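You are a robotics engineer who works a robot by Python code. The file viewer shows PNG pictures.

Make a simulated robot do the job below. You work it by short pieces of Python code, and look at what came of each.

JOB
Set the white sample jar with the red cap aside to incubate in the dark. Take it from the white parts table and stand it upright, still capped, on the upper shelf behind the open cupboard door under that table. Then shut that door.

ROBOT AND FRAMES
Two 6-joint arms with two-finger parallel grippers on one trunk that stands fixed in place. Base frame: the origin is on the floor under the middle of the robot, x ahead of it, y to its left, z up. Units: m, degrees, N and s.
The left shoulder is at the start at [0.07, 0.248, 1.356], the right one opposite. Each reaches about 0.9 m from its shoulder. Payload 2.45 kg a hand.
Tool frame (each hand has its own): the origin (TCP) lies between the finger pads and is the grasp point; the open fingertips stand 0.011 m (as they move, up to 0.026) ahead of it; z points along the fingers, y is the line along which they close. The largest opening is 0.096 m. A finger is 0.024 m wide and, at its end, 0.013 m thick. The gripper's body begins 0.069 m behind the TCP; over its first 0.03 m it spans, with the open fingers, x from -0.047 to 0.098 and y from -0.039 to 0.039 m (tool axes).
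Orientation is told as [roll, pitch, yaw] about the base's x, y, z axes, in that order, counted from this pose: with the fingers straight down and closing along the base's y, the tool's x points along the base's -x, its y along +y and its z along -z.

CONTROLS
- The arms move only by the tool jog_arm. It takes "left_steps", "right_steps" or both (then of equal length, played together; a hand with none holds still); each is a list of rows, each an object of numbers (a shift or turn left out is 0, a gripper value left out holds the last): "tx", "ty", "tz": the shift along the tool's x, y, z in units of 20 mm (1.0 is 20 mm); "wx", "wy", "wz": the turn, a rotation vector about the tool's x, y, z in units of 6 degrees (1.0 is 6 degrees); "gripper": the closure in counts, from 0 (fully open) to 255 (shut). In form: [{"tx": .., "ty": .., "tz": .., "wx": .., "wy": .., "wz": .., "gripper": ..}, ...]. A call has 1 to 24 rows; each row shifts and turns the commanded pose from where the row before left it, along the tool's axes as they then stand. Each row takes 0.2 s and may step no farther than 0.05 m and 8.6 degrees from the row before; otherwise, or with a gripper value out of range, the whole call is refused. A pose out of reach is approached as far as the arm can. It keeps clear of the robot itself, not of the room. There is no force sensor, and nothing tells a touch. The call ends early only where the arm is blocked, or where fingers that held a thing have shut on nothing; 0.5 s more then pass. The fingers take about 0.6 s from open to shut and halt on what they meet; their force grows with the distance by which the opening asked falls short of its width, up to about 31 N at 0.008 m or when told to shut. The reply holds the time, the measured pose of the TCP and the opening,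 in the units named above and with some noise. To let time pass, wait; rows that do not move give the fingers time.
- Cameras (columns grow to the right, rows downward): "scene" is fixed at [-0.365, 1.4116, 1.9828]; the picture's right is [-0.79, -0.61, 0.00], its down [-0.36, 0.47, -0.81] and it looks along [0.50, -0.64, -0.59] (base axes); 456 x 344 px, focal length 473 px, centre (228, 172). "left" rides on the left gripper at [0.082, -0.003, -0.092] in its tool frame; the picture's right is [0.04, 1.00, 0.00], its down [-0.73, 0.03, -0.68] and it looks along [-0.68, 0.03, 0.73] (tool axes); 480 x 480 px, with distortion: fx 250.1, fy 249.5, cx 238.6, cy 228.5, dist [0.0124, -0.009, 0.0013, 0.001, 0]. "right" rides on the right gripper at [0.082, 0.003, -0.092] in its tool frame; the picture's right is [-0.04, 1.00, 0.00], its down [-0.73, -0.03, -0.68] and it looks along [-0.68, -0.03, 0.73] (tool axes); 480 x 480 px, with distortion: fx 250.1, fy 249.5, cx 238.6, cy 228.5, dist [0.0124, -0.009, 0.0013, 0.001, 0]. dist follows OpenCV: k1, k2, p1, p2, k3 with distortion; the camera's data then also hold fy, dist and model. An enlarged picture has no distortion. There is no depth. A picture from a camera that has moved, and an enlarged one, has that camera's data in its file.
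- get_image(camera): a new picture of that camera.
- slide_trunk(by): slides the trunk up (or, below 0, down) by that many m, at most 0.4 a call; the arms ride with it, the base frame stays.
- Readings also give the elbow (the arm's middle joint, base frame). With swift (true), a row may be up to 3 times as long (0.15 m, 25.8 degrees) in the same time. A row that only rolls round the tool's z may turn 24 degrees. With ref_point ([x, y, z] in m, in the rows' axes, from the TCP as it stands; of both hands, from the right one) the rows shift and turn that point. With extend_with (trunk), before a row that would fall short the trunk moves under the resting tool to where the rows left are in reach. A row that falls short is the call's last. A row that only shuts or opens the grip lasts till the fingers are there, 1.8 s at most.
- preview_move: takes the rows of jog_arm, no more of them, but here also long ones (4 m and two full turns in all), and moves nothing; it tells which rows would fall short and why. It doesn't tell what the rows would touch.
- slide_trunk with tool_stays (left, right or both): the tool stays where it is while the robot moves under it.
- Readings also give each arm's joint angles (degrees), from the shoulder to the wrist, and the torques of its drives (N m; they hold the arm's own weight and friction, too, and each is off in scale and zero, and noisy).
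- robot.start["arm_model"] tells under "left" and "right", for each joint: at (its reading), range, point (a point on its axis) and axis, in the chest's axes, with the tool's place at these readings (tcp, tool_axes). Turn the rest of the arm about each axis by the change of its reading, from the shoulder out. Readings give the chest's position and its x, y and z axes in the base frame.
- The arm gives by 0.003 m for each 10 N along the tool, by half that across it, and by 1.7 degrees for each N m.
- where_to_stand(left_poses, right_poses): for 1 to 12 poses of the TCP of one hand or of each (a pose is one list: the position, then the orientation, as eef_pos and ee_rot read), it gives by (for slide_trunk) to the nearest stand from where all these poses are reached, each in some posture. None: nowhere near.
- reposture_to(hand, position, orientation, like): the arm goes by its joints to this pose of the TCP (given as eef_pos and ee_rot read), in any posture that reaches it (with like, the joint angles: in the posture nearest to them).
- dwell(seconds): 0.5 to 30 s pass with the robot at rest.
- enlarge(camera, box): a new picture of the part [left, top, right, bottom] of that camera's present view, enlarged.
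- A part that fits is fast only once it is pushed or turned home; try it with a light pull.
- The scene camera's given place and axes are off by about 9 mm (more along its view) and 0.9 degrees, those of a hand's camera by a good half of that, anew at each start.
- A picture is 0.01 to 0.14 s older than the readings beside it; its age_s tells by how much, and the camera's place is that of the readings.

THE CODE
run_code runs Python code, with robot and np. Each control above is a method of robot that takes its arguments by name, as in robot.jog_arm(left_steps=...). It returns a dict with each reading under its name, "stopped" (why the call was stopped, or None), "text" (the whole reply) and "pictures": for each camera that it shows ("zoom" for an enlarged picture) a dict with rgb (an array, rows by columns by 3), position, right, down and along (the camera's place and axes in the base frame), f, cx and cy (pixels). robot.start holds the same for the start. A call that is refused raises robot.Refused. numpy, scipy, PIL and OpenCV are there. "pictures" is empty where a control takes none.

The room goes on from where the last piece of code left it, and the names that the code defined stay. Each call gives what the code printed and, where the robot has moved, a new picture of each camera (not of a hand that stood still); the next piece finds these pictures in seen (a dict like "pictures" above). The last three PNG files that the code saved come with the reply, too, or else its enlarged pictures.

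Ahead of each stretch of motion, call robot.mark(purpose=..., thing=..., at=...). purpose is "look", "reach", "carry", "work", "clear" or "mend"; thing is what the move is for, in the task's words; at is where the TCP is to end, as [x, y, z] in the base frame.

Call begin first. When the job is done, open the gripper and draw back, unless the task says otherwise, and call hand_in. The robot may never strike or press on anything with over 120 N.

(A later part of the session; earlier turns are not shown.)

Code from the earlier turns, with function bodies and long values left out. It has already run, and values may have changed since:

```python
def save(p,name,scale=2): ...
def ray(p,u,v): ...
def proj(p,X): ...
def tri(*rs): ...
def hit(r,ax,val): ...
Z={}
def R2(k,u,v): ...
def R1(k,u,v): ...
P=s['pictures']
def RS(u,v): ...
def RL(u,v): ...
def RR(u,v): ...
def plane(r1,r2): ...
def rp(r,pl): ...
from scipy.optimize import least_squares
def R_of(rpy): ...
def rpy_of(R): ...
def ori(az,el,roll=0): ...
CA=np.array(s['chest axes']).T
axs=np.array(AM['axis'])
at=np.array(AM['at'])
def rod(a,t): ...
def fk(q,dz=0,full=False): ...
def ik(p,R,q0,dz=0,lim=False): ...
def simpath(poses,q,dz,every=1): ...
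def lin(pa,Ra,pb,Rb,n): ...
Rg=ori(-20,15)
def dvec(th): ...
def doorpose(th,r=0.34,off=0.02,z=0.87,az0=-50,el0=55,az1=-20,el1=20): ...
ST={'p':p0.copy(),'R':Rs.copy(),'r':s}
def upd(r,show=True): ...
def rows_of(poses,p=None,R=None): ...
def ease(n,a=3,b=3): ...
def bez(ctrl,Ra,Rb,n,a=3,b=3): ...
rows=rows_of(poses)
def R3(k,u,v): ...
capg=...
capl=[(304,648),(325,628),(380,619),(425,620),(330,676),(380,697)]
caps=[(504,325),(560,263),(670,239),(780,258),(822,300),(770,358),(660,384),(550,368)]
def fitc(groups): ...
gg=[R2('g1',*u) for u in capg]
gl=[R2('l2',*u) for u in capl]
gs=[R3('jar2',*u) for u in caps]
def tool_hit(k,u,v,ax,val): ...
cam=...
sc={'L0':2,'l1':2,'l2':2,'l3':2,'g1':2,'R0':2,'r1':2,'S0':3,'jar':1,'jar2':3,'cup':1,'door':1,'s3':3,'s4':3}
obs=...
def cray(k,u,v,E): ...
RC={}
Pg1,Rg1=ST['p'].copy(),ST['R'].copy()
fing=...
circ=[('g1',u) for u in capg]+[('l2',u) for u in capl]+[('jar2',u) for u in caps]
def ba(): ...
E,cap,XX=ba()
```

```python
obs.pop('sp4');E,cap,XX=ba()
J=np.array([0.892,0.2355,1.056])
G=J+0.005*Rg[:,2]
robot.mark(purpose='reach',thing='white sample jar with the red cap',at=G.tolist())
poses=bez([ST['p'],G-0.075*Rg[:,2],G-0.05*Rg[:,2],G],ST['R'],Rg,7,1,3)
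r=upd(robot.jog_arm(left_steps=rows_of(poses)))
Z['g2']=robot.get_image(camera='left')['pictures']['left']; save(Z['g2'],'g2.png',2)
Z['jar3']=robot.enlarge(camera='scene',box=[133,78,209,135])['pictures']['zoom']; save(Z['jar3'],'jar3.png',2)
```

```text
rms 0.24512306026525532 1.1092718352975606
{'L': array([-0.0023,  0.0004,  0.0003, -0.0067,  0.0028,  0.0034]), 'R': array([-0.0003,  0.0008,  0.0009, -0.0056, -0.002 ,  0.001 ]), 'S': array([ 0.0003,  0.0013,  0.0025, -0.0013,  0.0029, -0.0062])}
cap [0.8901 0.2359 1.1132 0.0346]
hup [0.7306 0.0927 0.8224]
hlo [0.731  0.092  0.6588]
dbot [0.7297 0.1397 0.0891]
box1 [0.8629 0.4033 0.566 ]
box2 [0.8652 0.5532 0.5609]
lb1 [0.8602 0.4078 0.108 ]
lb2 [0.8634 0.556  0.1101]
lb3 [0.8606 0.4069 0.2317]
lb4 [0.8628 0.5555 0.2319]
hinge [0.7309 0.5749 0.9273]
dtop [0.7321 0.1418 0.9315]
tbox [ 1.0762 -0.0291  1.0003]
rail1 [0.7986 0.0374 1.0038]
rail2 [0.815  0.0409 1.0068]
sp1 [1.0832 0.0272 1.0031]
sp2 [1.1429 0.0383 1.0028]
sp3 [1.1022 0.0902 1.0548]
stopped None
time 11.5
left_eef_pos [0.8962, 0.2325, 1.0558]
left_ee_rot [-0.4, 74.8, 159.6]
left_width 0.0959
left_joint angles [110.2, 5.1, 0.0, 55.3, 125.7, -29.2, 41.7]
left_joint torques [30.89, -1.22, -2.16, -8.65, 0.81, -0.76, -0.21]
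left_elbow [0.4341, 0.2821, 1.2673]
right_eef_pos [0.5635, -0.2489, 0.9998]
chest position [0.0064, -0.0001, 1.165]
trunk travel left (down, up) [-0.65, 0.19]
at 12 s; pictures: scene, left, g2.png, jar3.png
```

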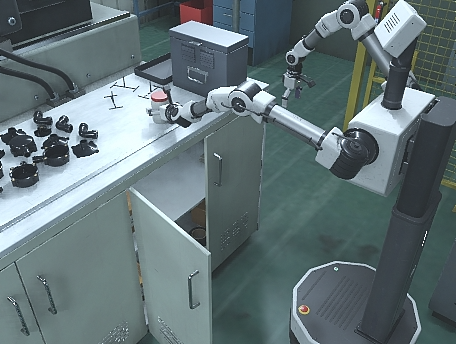

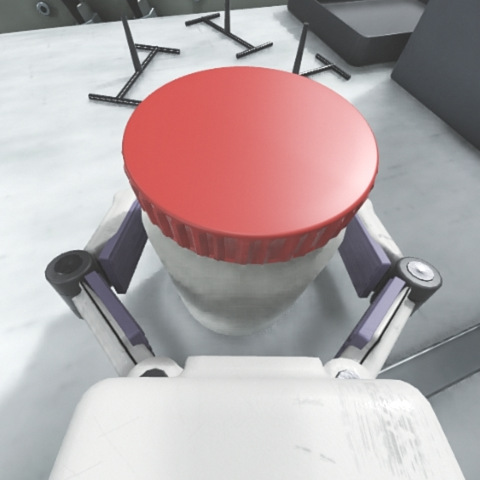

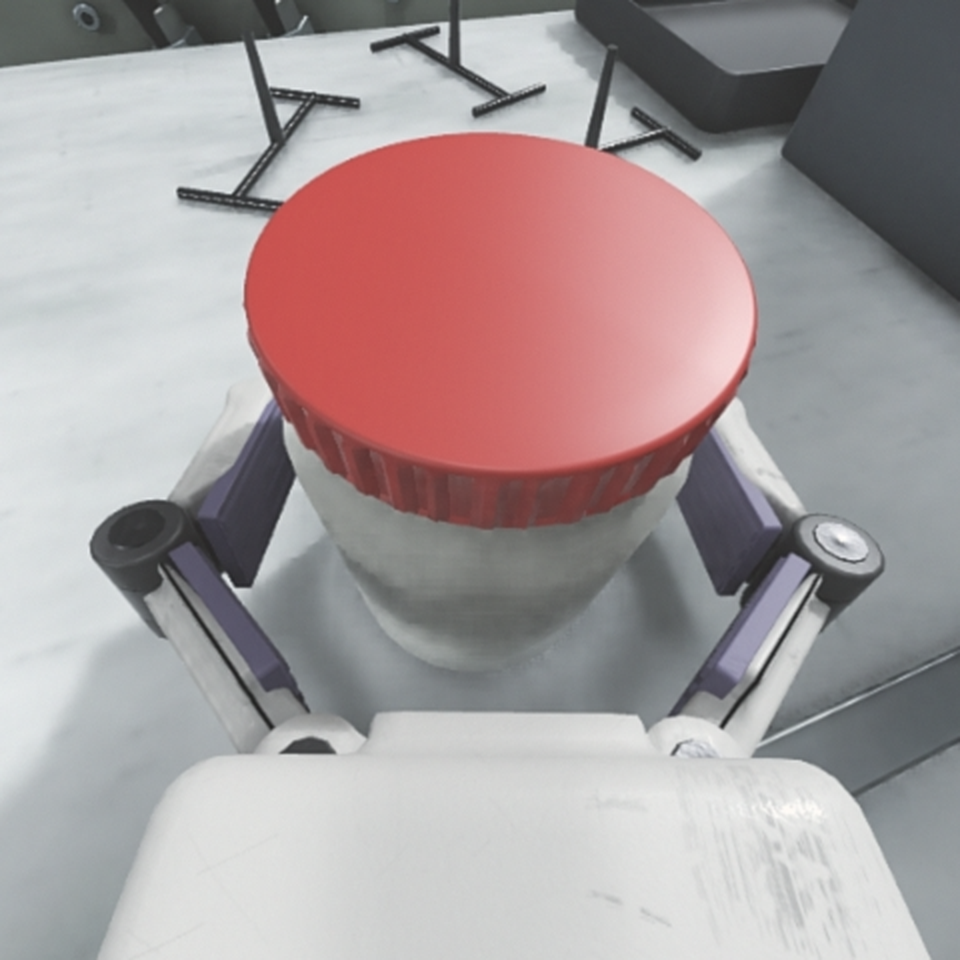

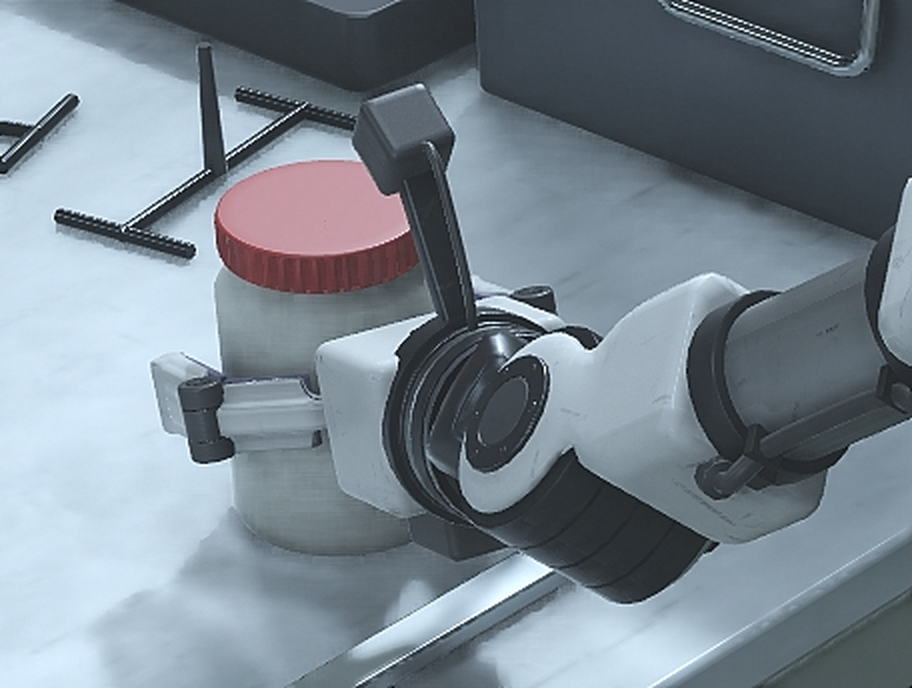

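```python
cam.update(g2='L',jar3='S');sc.update(g2=2,jar3=2)
capg2=[(245,290),(282,206),(380,147),(480,132),(600,149),(700,206),(756,310),(700,412),(600,463),(500,473),(400,457),(300,399)]
print(fitc([([cray('g1',*u,E) for u in capg],1),([cray('g2',*u,E) for u in capg2],1)]))
print('base front',tri(*[(o,d/np.linalg.norm(d)) for o,d in [cray('g1',452,437,E),cray('g2',472,673,E)]]))
for a,b in [((706,125),(781,154)),((637,125),(698,155)),((232,151),(178,192))]:
    print(tri(cray('g1',*a,E),cray('g2',*b,E)))
def j6axis(q):
    R=np.eye(3)
    for i in [0,1,3,4]: R=R@rod(axs[i],np.radians(q[i]-at[i]))
    return CA@R@axs[5]
q=np.array(r['left_joint angles']);p_,R_,JJ=fk(q,-.19,True);a6=j6axis(q);print(p_,JJ[5],a6)
for t in [-.14,-.12,-.1,-.05,0,.05,.1,.12,.14]: print(t,JJ[5]+t*a6,2*proj(Z['jar3'],JJ[5]+t*a6+ST['p']-p_))
print(2*proj(Z['jar3'],cap[:3]))
```

```text
(array([0.8842, 0.2373, 1.1156, 0.0322]), np.float64(0.0024510833396251576))
base front (array([0.8525, 0.249 , 1.0096]), [0.0003, 0.0003])
(array([ 1.0621, -0.0167,  1.0064]), [0.0014, 0.0014])
(array([1.0617, 0.0445, 1.0141]), [0.0011, 0.0011])
(array([1.1289, 0.3171, 0.9997]), [0.0015, 0.0015])
[0.8916 0.2322 1.0593] [0.704  0.3004 1.1124] [0.4157 0.6406 0.6457]
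-0.14 [0.6458 0.2107 1.022 ] [944.1865 669.493 ]
-0.12 [0.6541 0.2235 1.0349] [898.1105 643.3402]
-0.1 [0.6624 0.2363 1.0479] [851.4421 616.8513]
-0.05 [0.6832 0.2684 1.0801] [732.1038 549.115 ]
0 [0.704  0.3004 1.1124] [608.8029 479.1296]
0.05 [0.7247 0.3324 1.1447] [481.3389 406.7812]
0.1 [0.7455 0.3644 1.177 ] [349.4973 331.948 ]
0.12 [0.7538 0.3772 1.1899] [295.484  301.2901]
0.14 [0.7622 0.3901 1.2028] [240.7184 270.2052]
[333.6317 224.5135]
at 12 s; pictures: none, as the robot has not moved
```

```python
r=upd(robot.jog_arm(left_steps=[{'gripper':255}]))
Gm=ST['p'].copy();RGm=ST['R'].copy()
Z['g3']=robot.get_image(camera='left')['pictures']['left']; save(Z['g3'],'g3.png',2)
if r['stopped'] is None and 0.06<r['left_width']<0.085:
    robot.mark(purpose='carry',thing='white sample jar with the red cap',at=[0.87,0.265,0.62])
    out=np.array([0.645,0.28,1.095])
    poses=bez([ST['p'],ST['p']+[0,0,.075],ST['p']+[-.05,.01,.065],out+[.06,-.01,.02],out],ST['R'],RGm,13,3,3)
    for p_,_ in poses: print(p_)
    r=upd(robot.jog_arm(left_steps=rows_of(poses)))
    Z['g4']=robot.get_image(camera='left')['pictures']['left']; save(Z['g4'],'g4.png',2)
    u,v=proj(P['scene'],ST['p'])
    Z['jar4']=robot.enlarge(camera='scene',box=[int(u-45),int(v-32),int(u+55),int(v+43)])['pictures']['zoom']; save(Z['jar4'],'jar4.png',2)
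```

```text
stopped None
time 12.6
left_eef_pos [0.8965, 0.2328, 1.0558]
left_ee_rot [0.5, 75.0, 160.5]
left_width 0.0743
left_joint angles [110.1, 5.2, 0.0, 55.2, 125.9, -29.5, 41.7]
left_joint torques [30.37, -0.57, -1.84, -9.12, 0.73, -0.69, -0.14]
left_elbow [0.4314, 0.2797, 1.2663]
right_eef_pos [0.5635, -0.2489, 0.9999]
chest position [0.0064, -0.0001, 1.165]
trunk travel left (down, up) [-0.65, 0.19]
[0.8963 0.2328 1.0631]
[0.8943 0.2332 1.0777]
[0.8845 0.2352 1.0971]
[0.8595 0.24   1.1111]
[0.8311 0.2456 1.1155]
[0.8022 0.2511 1.1161]
[0.7734 0.2566 1.1149]
[0.7446 0.262  1.1125]
[0.7159 0.2673 1.1092]
[0.6873 0.2726 1.1049]
[0.666  0.2764 1.1007]
[0.6519 0.2788 1.0971]
[0.645 0.28  1.095]
stopped None
time 15.8
left_eef_pos [0.6455, 0.2794, 1.0943]
left_ee_rot [0.8, 75.1, 160.8]
left_width 0.0743
left_joint angles [142.4, 24.3, 0.0, 120.9, 143.8, -49.0, -4.8]
left_joint torques [21.65, -5.31, -1.84, -5.58, 0.25, -1.62, -0.19]
left_elbow [0.3035, 0.4045, 1.4189]
right_eef_pos [0.5638, -0.2483, 0.9998]
chest position [0.0059, 0.0005, 1.165]
trunk travel left (down, up) [-0.65, 0.19]
at 16 s; pictures: scene, left, g3.png, g4.png, jar4.png
```

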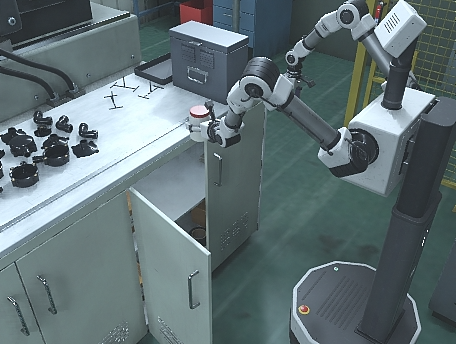

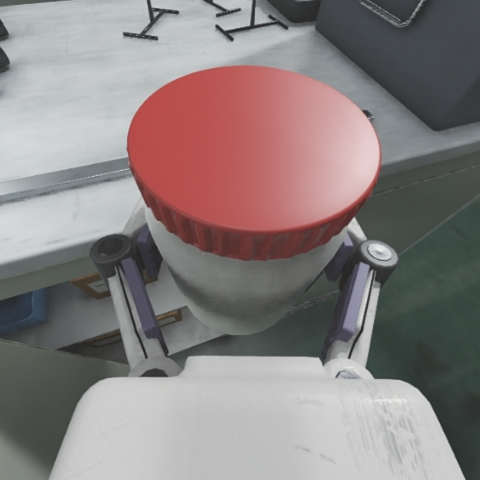

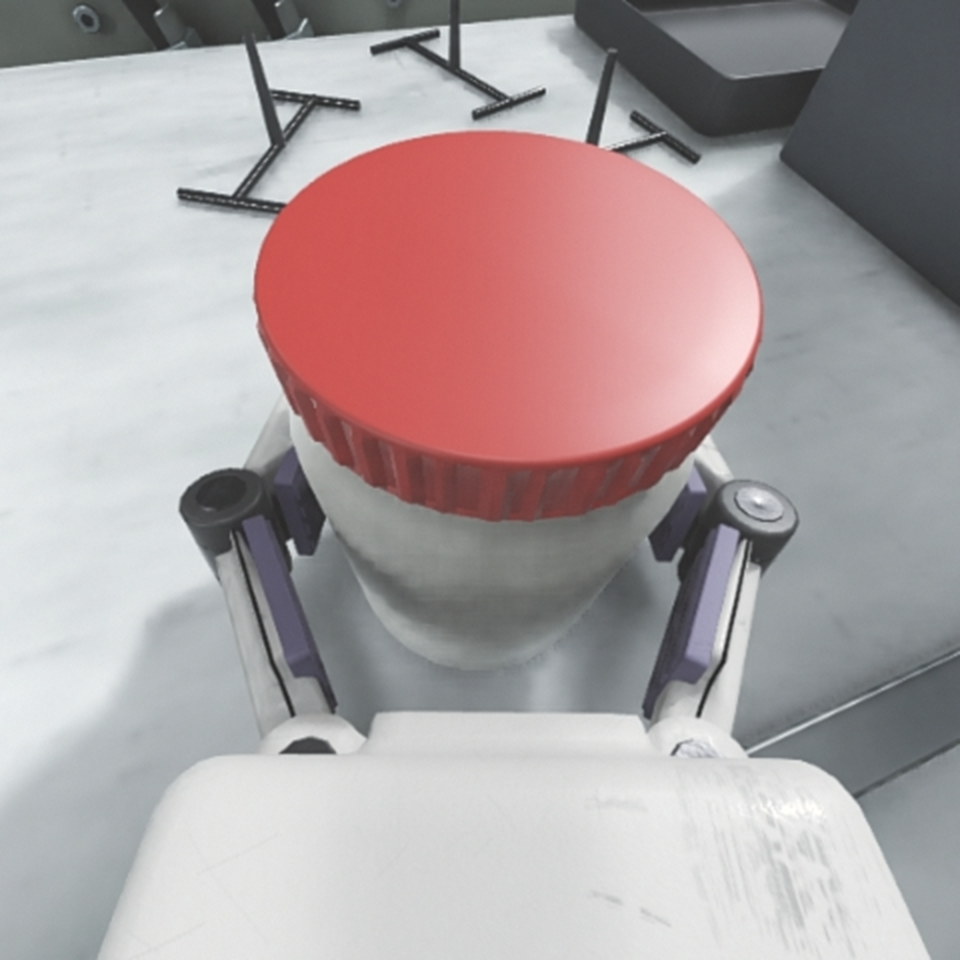

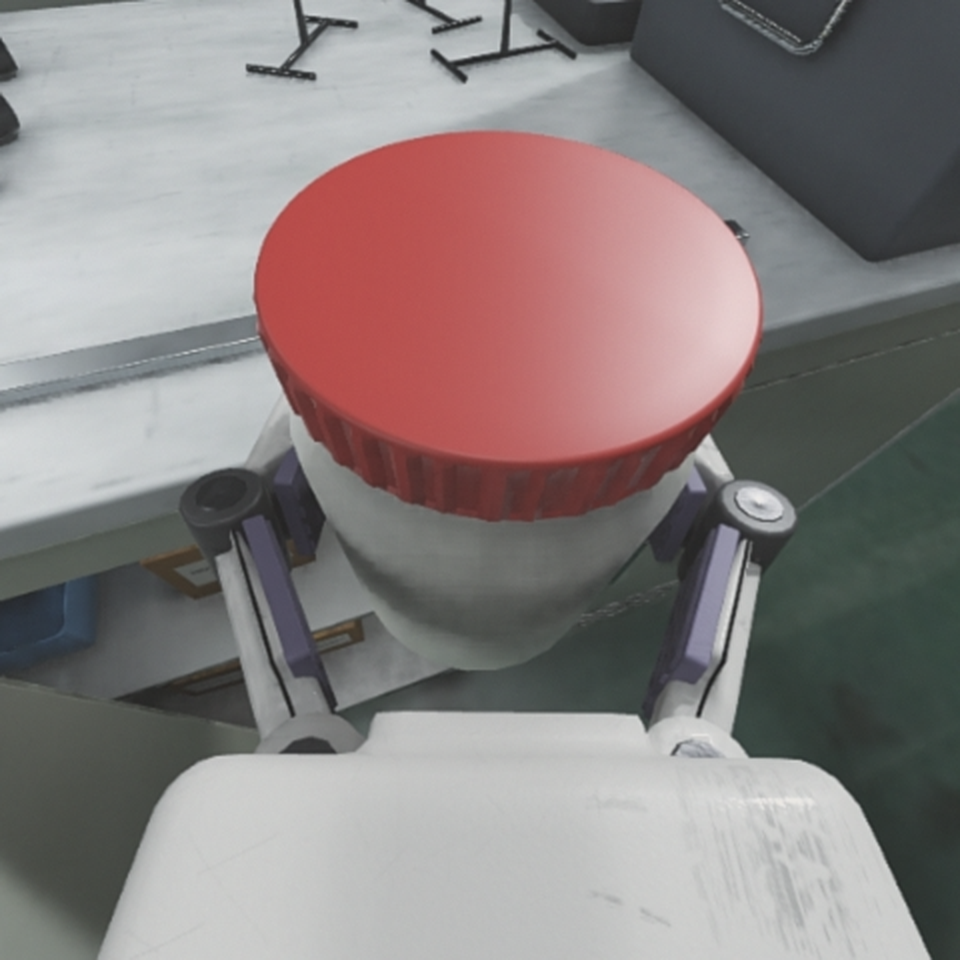

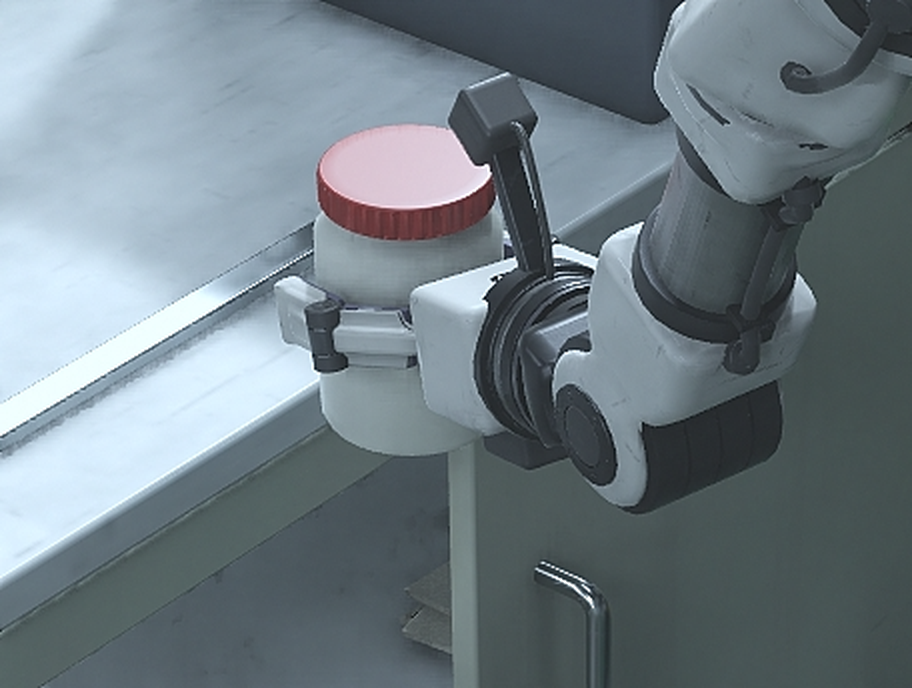

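```python
r=upd(robot.slide_trunk(by=-0.26))
Z['h1']=robot.get_image(camera='left')['pictures']['left']; save(Z['h1'],'h1.png',2)
hov=np.array([0.868,0.268,0.652])
poses=bez([ST['p'],[0.648,0.285,0.68],[0.72,0.29,0.665],hov],ST['R'],RGm,12,2,3)
rows=rows_of(poses)
print(robot.preview_move(left_steps=rows)['text'])
q=simpath(poses,np.array(r['left_joint angles']),-.45)
```

```text
stopped None
time 19.6
left_eef_pos [0.6451, 0.2798, 0.8336]
left_ee_rot [0.8, 75.2, 160.8]
left_width 0.0743
left_joint angles [142.4, 24.2, 0.0, 120.9, 143.7, -49.0, -4.6]
left_joint torques [21.4, -5.9, -2.0, -5.8, 0.23, -1.75, -0.22]
left_elbow [0.302, 0.4033, 1.1602]
right_eef_pos [0.5638, -0.2467, 0.7398]
chest position [0.0035, 0.0001, 0.9063]
trunk travel left (down, up) [-0.39, 0.45]
every row is in reach
0 [0.6455 0.2802 0.8219] [140.  24.   0. 120. 144. -51.  -4.] 0.0 elb [0.32 0.4  1.15] wr [0.46 0.35 0.87] 
1 [0.6472 0.2811 0.7986] [136.  24.   0. 119. 143. -54.  -5.] 0.0 elb [0.33 0.4  1.13] wr [0.46 0.35 0.85] 
2 [0.6532 0.2824 0.764 ] [130.  23.   0. 116. 143. -57.  -5.] 0.0 elb [0.36 0.39 1.11] wr [0.47 0.35 0.82] 
3 [0.6655 0.2836 0.7312] [124.  21.   0. 112. 143. -60.  -3.] 0.0 elb [0.38 0.38 1.08] wr [0.48 0.35 0.78] 
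4 [0.6862 0.2843 0.703 ] [119.  19.   0. 106. 142. -60.  -0.] 0.0 elb [0.4  0.37 1.05] wr [0.5  0.35 0.76] 
5 [0.7147 0.2837 0.6827] [114.  17.   0.  98. 142. -59.   4.] 0.0 elb [0.41 0.36 1.03] wr [0.53 0.35 0.74] 
6 [0.7474 0.2818 0.6701] [110.  14.   0.  90. 142. -56.   9.] 0.0 elb [0.42 0.34 1.  ] wr [0.56 0.35 0.72] 
7 [0.7815 0.2789 0.6623] [107.  12.   0.  81. 141. -52.  14.] 0.0 elb [0.43 0.33 0.98] wr [0.59 0.35 0.72] 
8 [0.816  0.275  0.6572] [103.  11.   0.  70. 139. -47.  19.] 0.0 elb [0.44 0.32 0.96] wr [0.63 0.34 0.71] 
9 [0.842  0.2717 0.6544] [ 99.   9.   0.  61. 137. -43.  25.] 0.0 elb [0.44 0.31 0.93] wr [0.65 0.34 0.71] 
10 [0.8593 0.2693 0.6528] [ 96.   9.   0.  54. 134. -40.  29.] 0.0 elb [0.44 0.31 0.92] wr [0.67 0.34 0.71] 
11 [0.868 0.268 0.652] [ 95.   8.   0.  51. 133. -39.  31.] 0.0 elb [0.44 0.3  0.91] wr [0.68 0.34 0.71]
at 20 s; pictures: scene, right, left, h1.png
```

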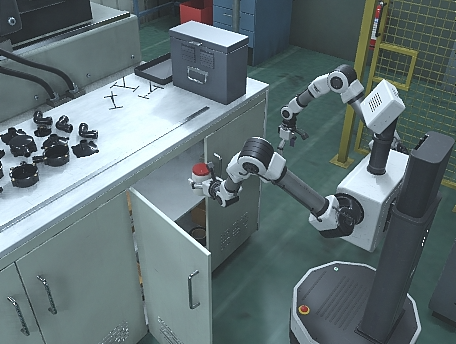

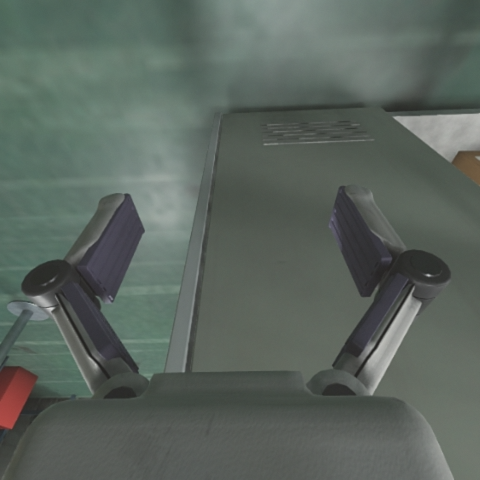

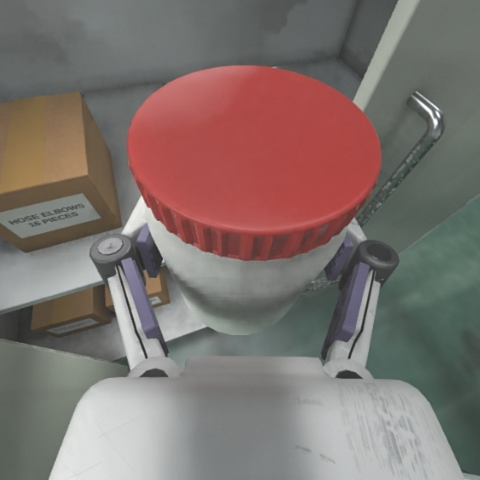

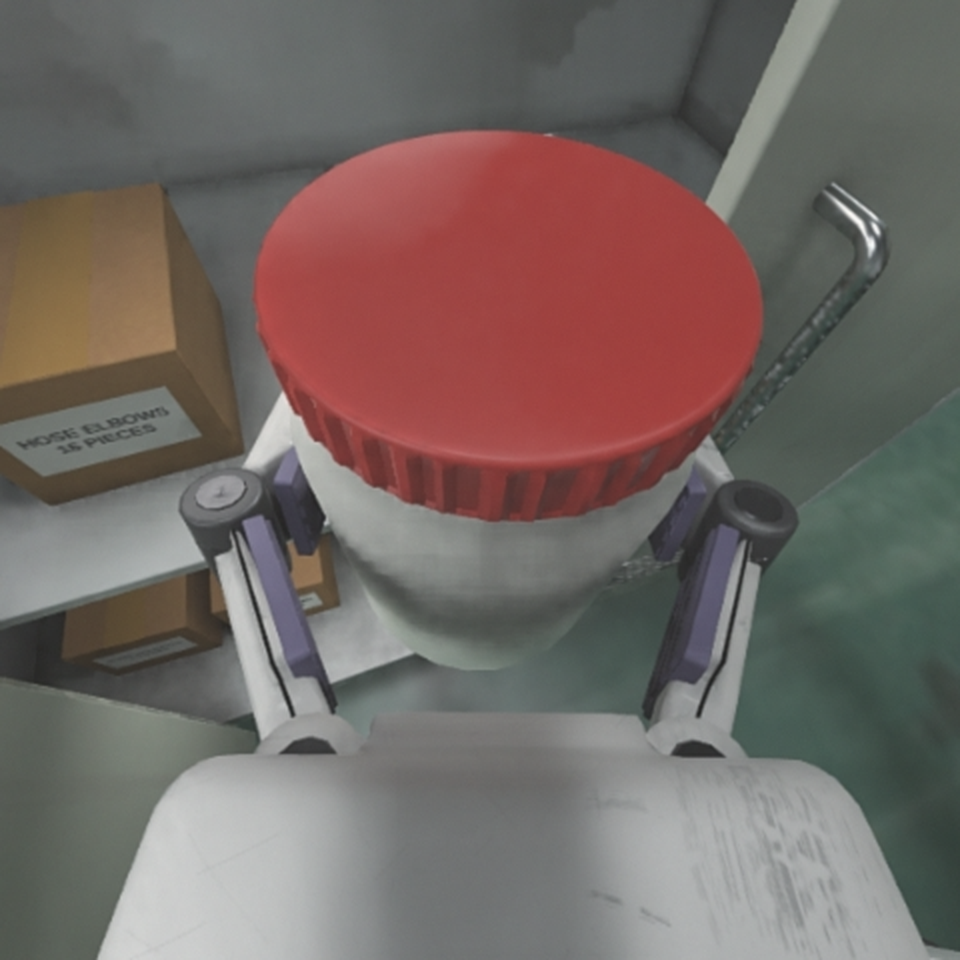

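```python
cam.update(h1='L',g4='L');sc.update(h1=2,g4=2)
obs['box1'].append(('h1',243,452));obs['box2'].append(('h1',52,504));obs['hup'].append(('h1',824,196))
obs['box3']=[('h1',177,349),('l1',566,501),('l3',579,505)]
obs['lb1'].append(('h1',339,605))
obs['tbox']+=[('g2',781,154),('g4',630,56)]
obs['sp1']+=[('g2',698,155),('g4',575,54)];obs['sp2']+=[('g2',634,111),('g4',540,34)];obs['sp3'].append(('g2',611,47))
obs['sp5']=[('g4',464,77),('jar2',470,377)];obs['sp6']=[('g4',434,52),('jar2',265,323)]
obs['rail1'].append(('g4',749,236))
circ+=[('g2',u) for u in capg2]
import inspect
circ=[c for c in circ if c[0]!='g2']
E,cap,XX=ba()
r=upd(robot.jog_arm(left_steps=rows))
Z['h2']=robot.get_image(camera='left')['pictures']['left']; save(Z['h2'],'h2.png',2)
u,v=proj(P['scene'],ST['p']);bx=[int(u-35),int(v-25),int(u+41),int(v+32)]
Z['jar5']=robot.enlarge(camera='scene',box=bx)['pictures']['zoom']; save(Z['jar5'],'jar5.png',2)
```

```text
rms 0.29343353478219525 1.099959702800686
{'L': array([-0.0026,  0.0004,  0.0002, -0.0066,  0.0037,  0.0034]), 'R': array([-0.0005,  0.0003,  0.0009, -0.0059, -0.0019,  0.0014]), 'S': array([-0.0012, -0.0017,  0.0021, -0.0031,  0.0037, -0.0048])}
cap [0.8892 0.2364 1.1137 0.0344]
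hup [0.7303 0.0928 0.8211]
hlo [0.731  0.0922 0.6583]
dbot [0.73   0.1402 0.0883]
box1 [0.8636 0.4041 0.5662]
box2 [0.8652 0.5537 0.561 ]
lb1 [0.8619 0.4094 0.1063]
lb2 [0.8638 0.5568 0.1091]
lb3 [0.861  0.4075 0.2309]
lb4 [0.8632 0.5562 0.2311]
hinge [0.7309 0.575  0.9275]
dtop [0.7321 0.1419 0.9313]
tbox [ 1.0696 -0.0248  1.0021]
rail1 [0.7984 0.0372 1.0037]
rail2 [0.815  0.0405 1.0063]
sp1 [1.0791 0.0289 1.0038]
sp2 [1.1443 0.0354 1.0001]
sp3 [1.1001 0.0908 1.0544]
box3 [0.865  0.4038 0.6892]
sp5 [1.0596 0.1422 1.0031]
sp6 [1.1258 0.1487 0.999 ]
stopped None
time 23.0
left_eef_pos [0.8695, 0.2708, 0.6539]
left_ee_rot [0.9, 75.1, 160.9]
left_width 0.0743
left_joint angles [96.0, 8.7, 0.0, 52.1, 133.1, -39.0, 30.9]
left_joint torques [32.67, -0.34, -2.36, -8.94, 1.07, -1.39, -0.24]
left_elbow [0.4444, 0.3033, 0.9153]
right_eef_pos [0.5624, -0.248, 0.7385]
chest position [0.0053, 0.0007, 0.9044]
trunk travel left (down, up) [-0.39, 0.45]
at 23 s; pictures: scene, left, h2.png, jar5.png
```

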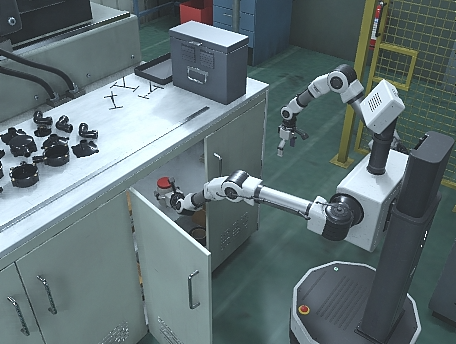

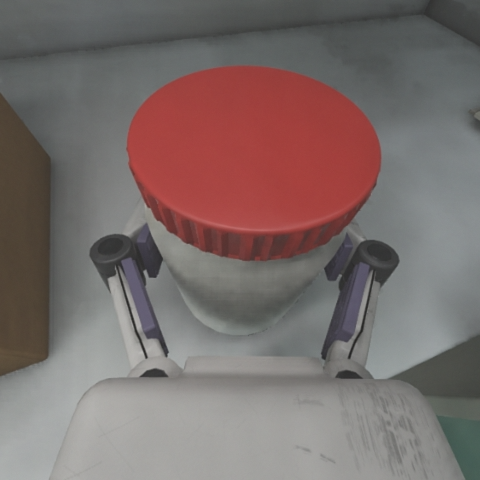

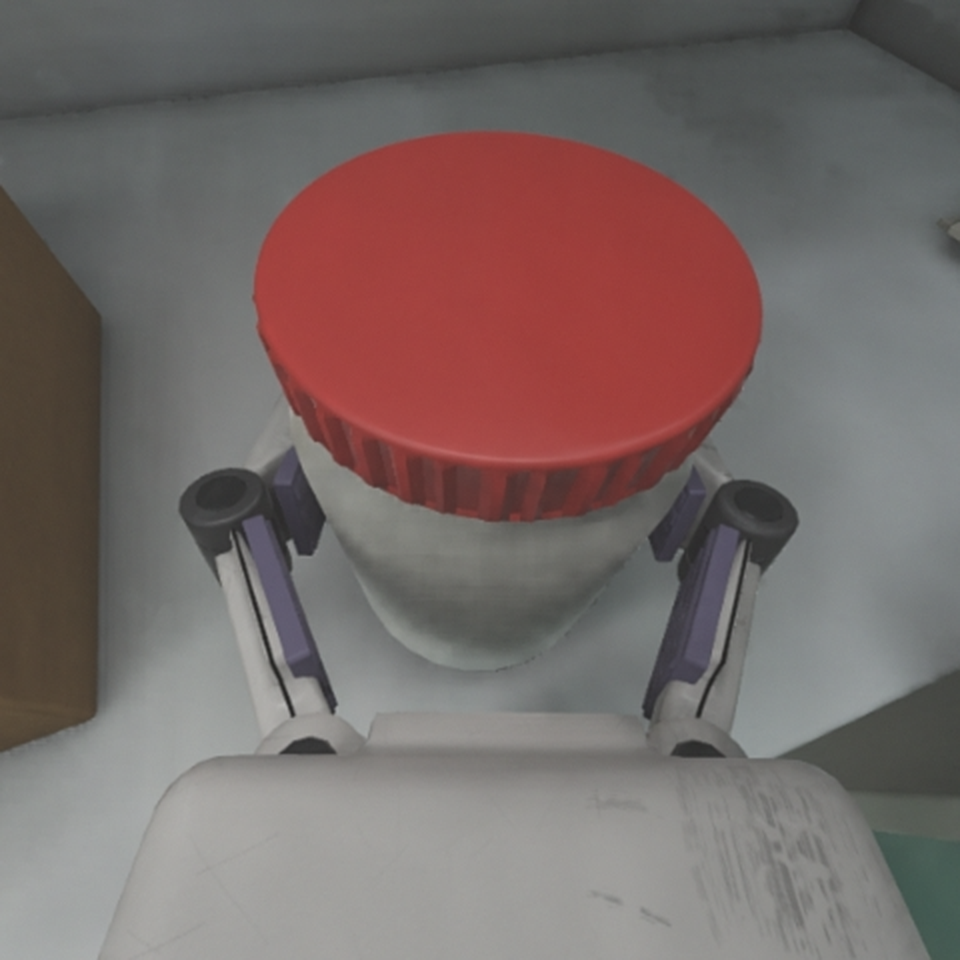

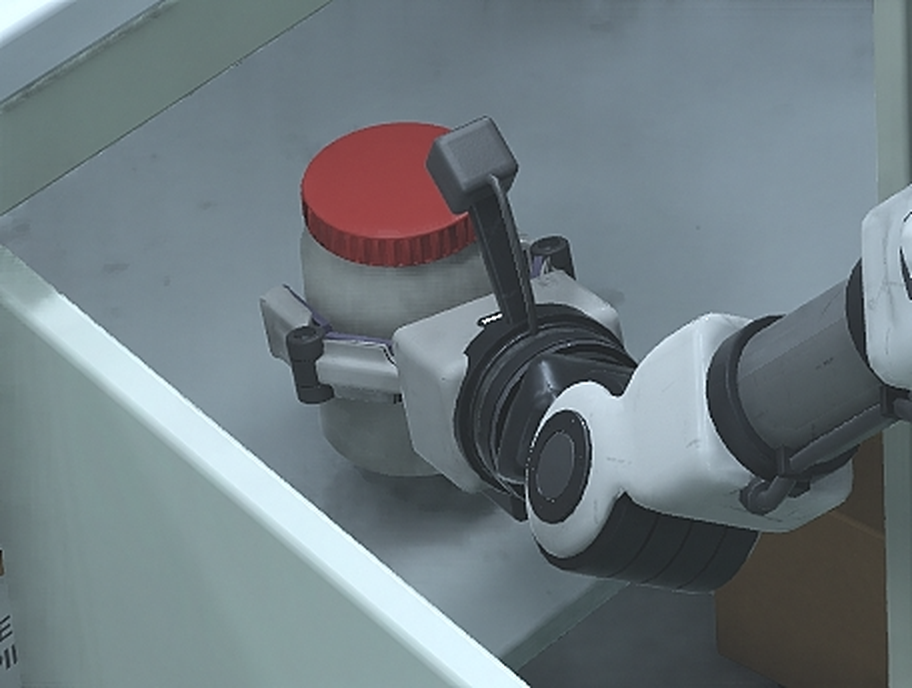

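```python
cam.update(h2='L');sc.update(h2=2)
obs['box1'].append(('h2',96,717))
obs['corner']=[('h1',677,115),('h2',846,27)]
obs['base']=[('g1',452,437),('g2',472,673)]
E,cap,XX=ba()
def nr(*a):
    o,d=cray(*a,E);return o,d/np.linalg.norm(d)
print(tri(nr('h1',243,452),nr('h2',96,717)))
pl=plane(nr('h2',778,757),nr('h2',958,669))
print('shelf edge',rp(nr('l3',430,339),pl),rp(nr('l1',255,329),pl),rp(nr('r1',610,405),pl),rp(nr('h1',200,563),pl))
```

```text
rms 0.29172715651755016 1.099735823512179
{'L': array([-0.0026,  0.0004,  0.0001, -0.0066,  0.0036,  0.0036]), 'R': array([-0.0005,  0.0003,  0.0009, -0.0057, -0.0013,  0.0012]), 'S': array([-0.0013, -0.0017,  0.0019, -0.0031,  0.0038, -0.0049])}
cap [0.8892 0.2364 1.1137 0.0344]
hup [0.73   0.0929 0.8212]
hlo [0.7307 0.0924 0.6585]
dbot [0.7295 0.1404 0.0891]
box1 [0.8613 0.4033 0.5676]
box2 [0.8651 0.5536 0.5612]
lb1 [0.8614 0.4094 0.1073]
lb2 [0.863  0.5566 0.1105]
lb3 [0.8603 0.4075 0.232 ]
lb4 [0.8624 0.5561 0.2323]
hinge [0.731  0.5749 0.9275]
dtop [0.7317 0.142  0.9314]
tbox [ 1.0699 -0.0251  1.0019]
rail1 [0.7983 0.0374 1.0037]
rail2 [0.8151 0.0404 1.0062]
sp1 [1.0793 0.0287 1.0037]
sp2 [1.1445 0.0352 1.    ]
sp3 [1.1003 0.0906 1.0543]
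box3 [0.8647 0.4037 0.6895]
sp5 [1.0596 0.1422 1.0031]
sp6 [1.1258 0.1487 0.999 ]
corner [ 1.3043 -0.3038  0.5631]
base [0.8525 0.2491 1.0097]
(array([0.8605, 0.4024, 0.5704]), [0.0015, 0.0015])
shelf edge [0.7746 0.2549 0.5645] [0.7756 0.1202 0.5674] [0.7745 0.2417 0.5638] [0.7741 0.4455 0.5658]
at 23 s; pictures: none, as the robot has not moved
```

```python
Pl=np.array([0.8695,0.2708,0.6205])
robot.mark(purpose='carry',thing='white sample jar with the red cap',at=Pl.tolist())
poses=[(ST['p']+(Pl-ST['p'])*u,ST['R']) for u in [.25,.55,.78,.92,1]]
r=upd(robot.jog_arm(left_steps=rows_of(poses)))
Z['h3']=robot.get_image(camera='left')['pictures']['left']; save(Z['h3'],'h3.png',2)
Z['jar6']=robot.enlarge(camera='scene',box=bx)['pictures']['zoom']; save(Z['jar6'],'jar6.png',2)
def capm(p):
    a=p['rgb'].astype(float);m=(a[...,0]>1.6*a[...,1])&(a[...,0]>1.6*a[...,2])&(a[...,0]>50);m[:,:100]=0
    ys,xs=np.nonzero(m);return m.sum(),xs.mean(),ys.mean()
for k in ['g2','g3','g4','h1','h2','h3']:print(k,capm(Z[k]))
```

```text
stopped None
time 24.3
left_eef_pos [0.8704, 0.27, 0.6193]
left_ee_rot [0.7, 75.0, 160.7]
left_width 0.0743
left_joint angles [90.7, 8.3, 0.0, 46.5, 133.4, -39.2, 31.5]
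left_joint torques [32.82, -0.24, -2.27, -9.33, 1.15, -1.46, -0.22]
left_elbow [0.4428, 0.3011, 0.8801]
right_eef_pos [0.5624, -0.248, 0.7385]
chest position [0.0053, 0.0007, 0.9044]
trunk travel left (down, up) [-0.39, 0.45]
g2 (np.int64(28176), np.float64(221.03371663827372), np.float64(163.78055792163542))
g3 (np.int64(26896), np.float64(223.4058224271267), np.float64(161.6529223676383))
g4 (np.int64(25975), np.float64(220.84284889316652), np.float64(163.3692011549567))
h1 (np.int64(38043), np.float64(252.43550718923325), np.float64(159.89338380253923))
h2 (np.int64(37867), np.float64(252.06058045263686), np.float64(159.268624395912))
h3 (np.int64(37101), np.float64(252.05258618366082), np.float64(157.84256489043423))
at 24 s; pictures: scene, left, h3.png, jar6.png
```

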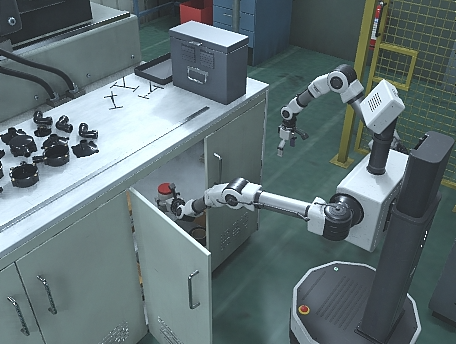

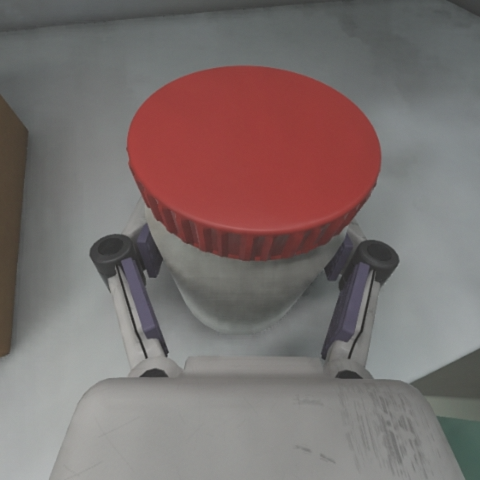

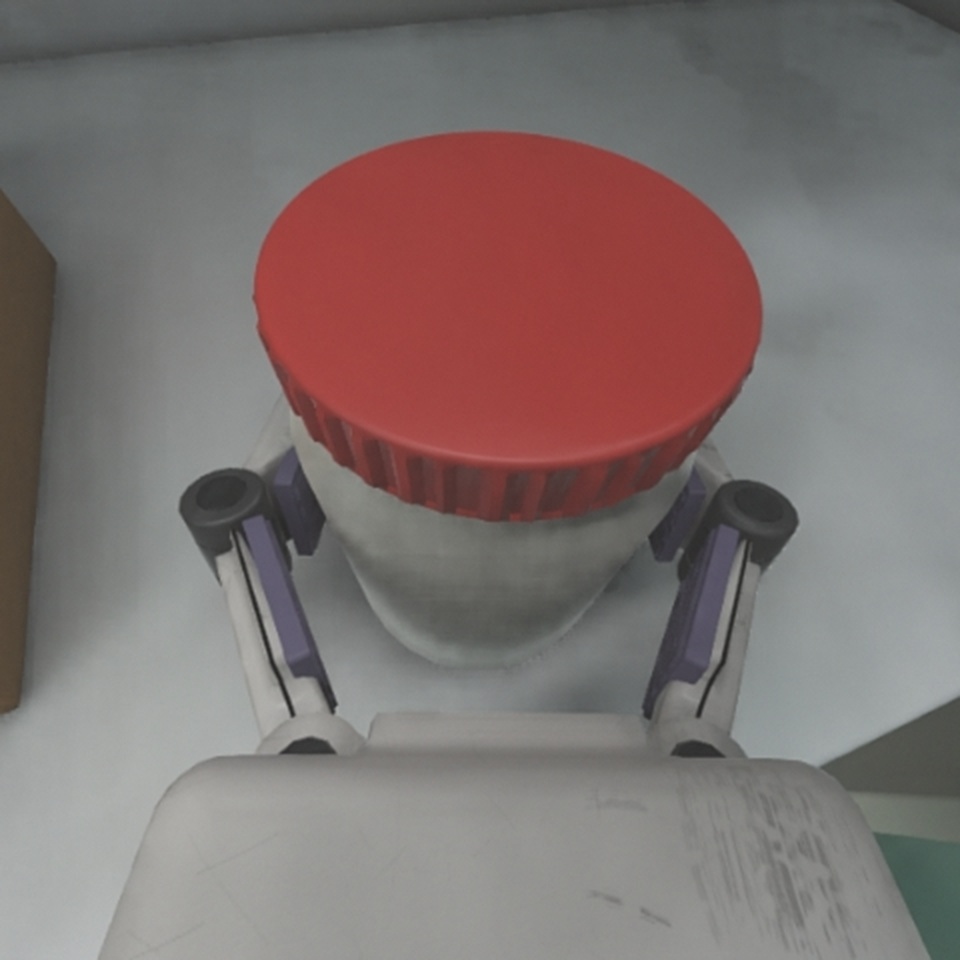

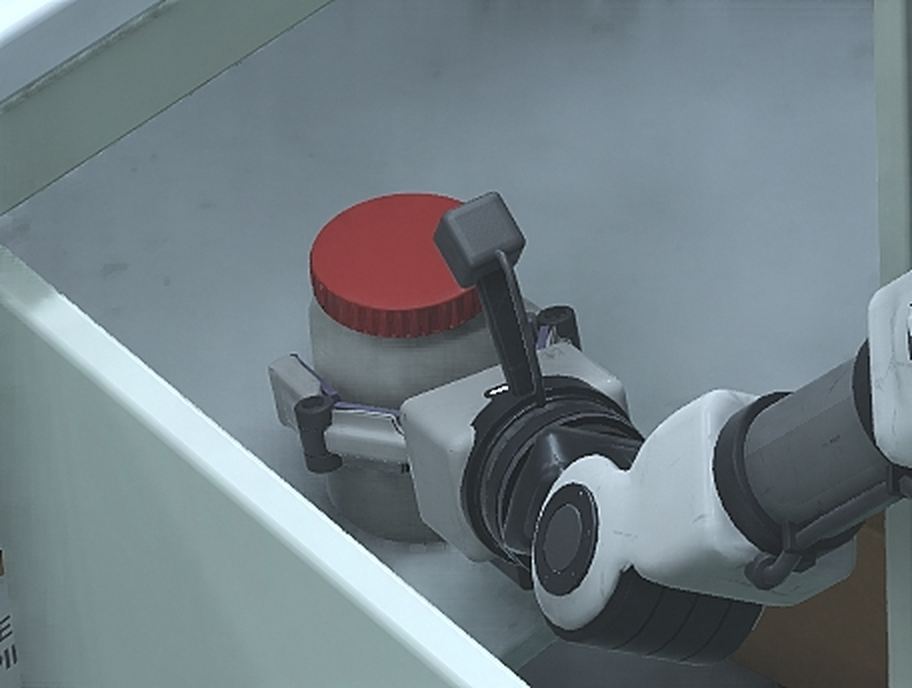

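```python
for i in range(3):
    r=upd(robot.jog_arm(left_steps=rows_of([(ST['p']+[0,0,-.0035],ST['R'])])),False)
    print(r['stopped'],r['left_eef_pos'],r['left_ee_rot'],r['left_joint torques'])
    if r['left_joint torques'][0]<30.8 or r['left_joint torques'][5]>-1.05: break
Z['h4']=robot.get_image(camera='left')['pictures']['left']; save(Z['h4'],'h4.png',2)
Z['jar7']=robot.enlarge(camera='scene',box=bx)['pictures']['zoom']; save(Z['jar7'],'jar7.png',2)
```

```text
None [0.8704, 0.2695, 0.6191] [0.6, 75.1, 160.5] [28.3, -1.02, -2.11, -6.84, 0.43, -0.45, -0.09]
at 25 s; pictures: scene, h4.png, jar7.png
```

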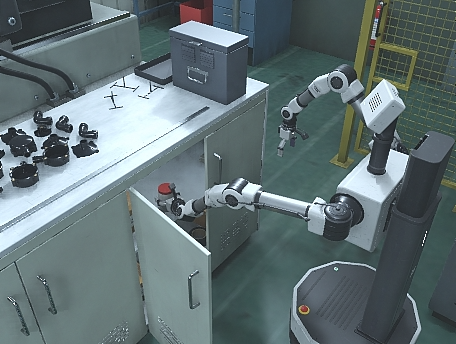

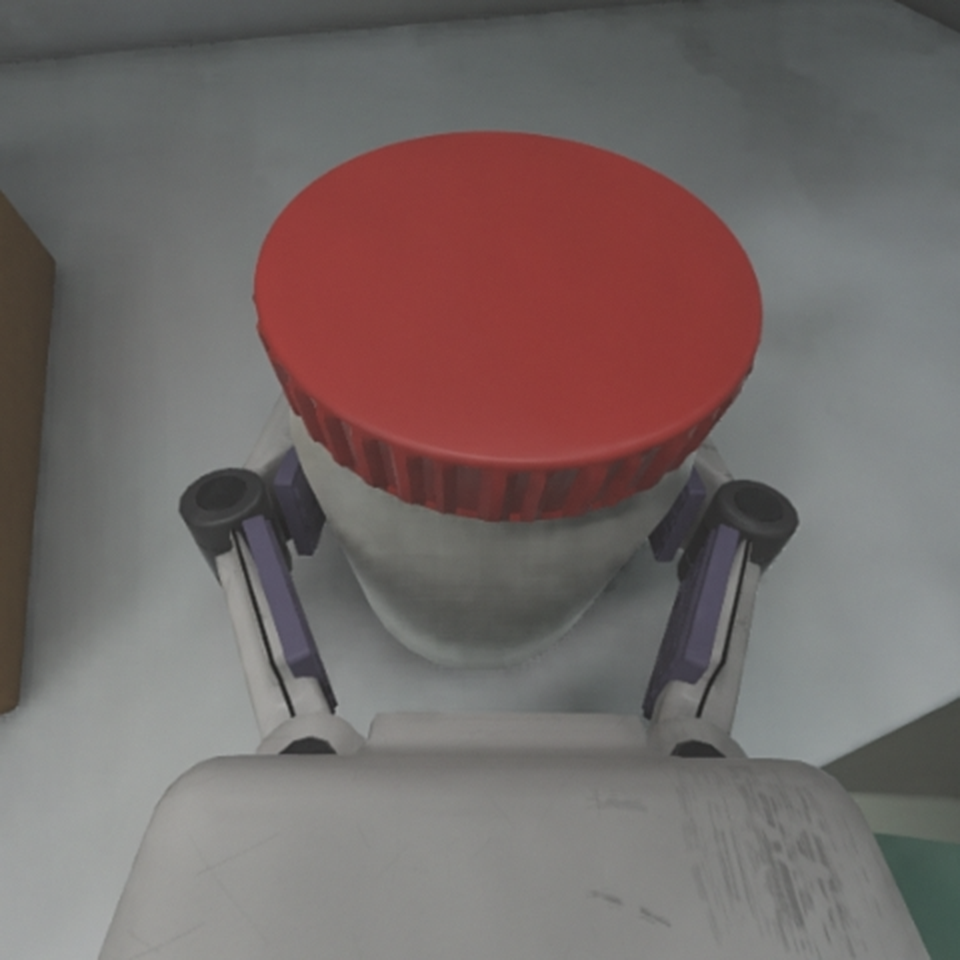

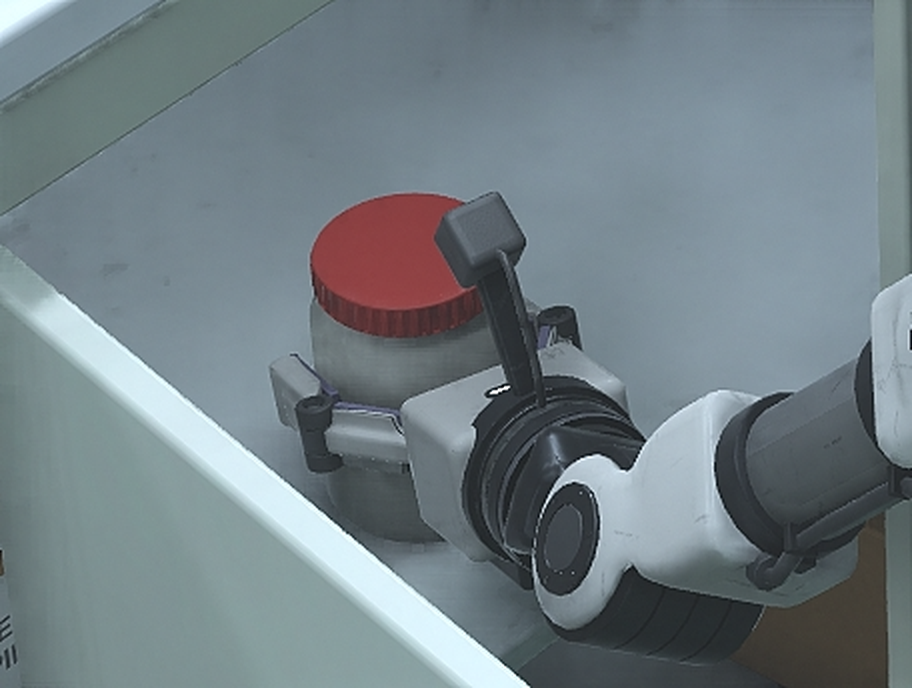

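```python
out2=np.array([0.61,0.37,0.665])
robot.mark(purpose='clear',thing='white sample jar with the red cap',at=out2.tolist())
zt=ST['R'][:,2]
poses=bez([ST['p'],ST['p']-0.10*zt,ST['p']-0.16*zt,out2],ST['R'],ST['R'],9,3,2)
r=upd(robot.jog_arm(left_steps=[{'gripper':0}]+rows_of(poses)))
Z['h5']=robot.get_image(camera='left')['pictures']['left']; save(Z['h5'],'h5.png',2)
Z['jar8']=robot.enlarge(camera='scene',box=bx)['pictures']['zoom']; save(Z['jar8'],'jar8.png',2)
for a in [('s4',748,266),('s4',792,236),('s4',430,0),('s4',513,0),('L0',808,0),('L0',838,0),('l1',808,610),('l1',831,613),('l3',958,556),('l3',958,586)]: print(a,hit(nr(*a),2,.93))
for a in [('s4',628,470),('s4',520,560),('s4',643,880)]: print(a,hit(nr(*a),2,.821),hit(nr(*a),2,.658))
```

```text
stopped None
time 27.7
left_eef_pos [0.6093, 0.3688, 0.6651]
left_ee_rot [0.0, 74.9, 160.1]
left_width 0.0959
left_joint angles [119.0, 41.1, 0.0, 112.1, 127.0, -59.6, -11.2]
left_joint torques [20.43, -5.36, -1.91, -1.83, 0.09, -0.96, -0.11]
left_elbow [0.3352, 0.4953, 1.0167]
right_eef_pos [0.5627, -0.2469, 0.7387]
chest position [0.0036, 0.0015, 0.9055]
trunk travel left (down, up) [-0.39, 0.45]
('s4', 748, 266) [0.2979 0.6533 0.93  ]
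('s4', 792, 236) [0.2959 0.6395 0.93  ]
('s4', 430, 0) [0.4167 0.6333 0.93  ]
('s4', 513, 0) [0.4007 0.6207 0.93  ]
('L0', 808, 0) [0.3151 0.6371 0.93  ]
('L0', 838, 0) [0.3143 0.653  0.93  ]
('l1', 808, 610) [0.726  0.5661 0.93  ]
('l1', 831, 613) [0.7283 0.58   0.93  ]
('l3', 958, 556) [0.5701 0.5919 0.93  ]
('l3', 958, 586) [0.593  0.5991 0.93  ]
('s4', 628, 470) [0.3453 0.6467 0.821 ] [0.4445 0.5396 0.658 ]
('s4', 520, 560) [0.3471 0.6852 0.821 ] [0.4466 0.5835 0.658 ]
('s4', 643, 880) [0.2603 0.7397 0.821 ] [0.3477 0.6456 0.658 ]
at 28 s; pictures: scene, left, h5.png, jar8.png
```

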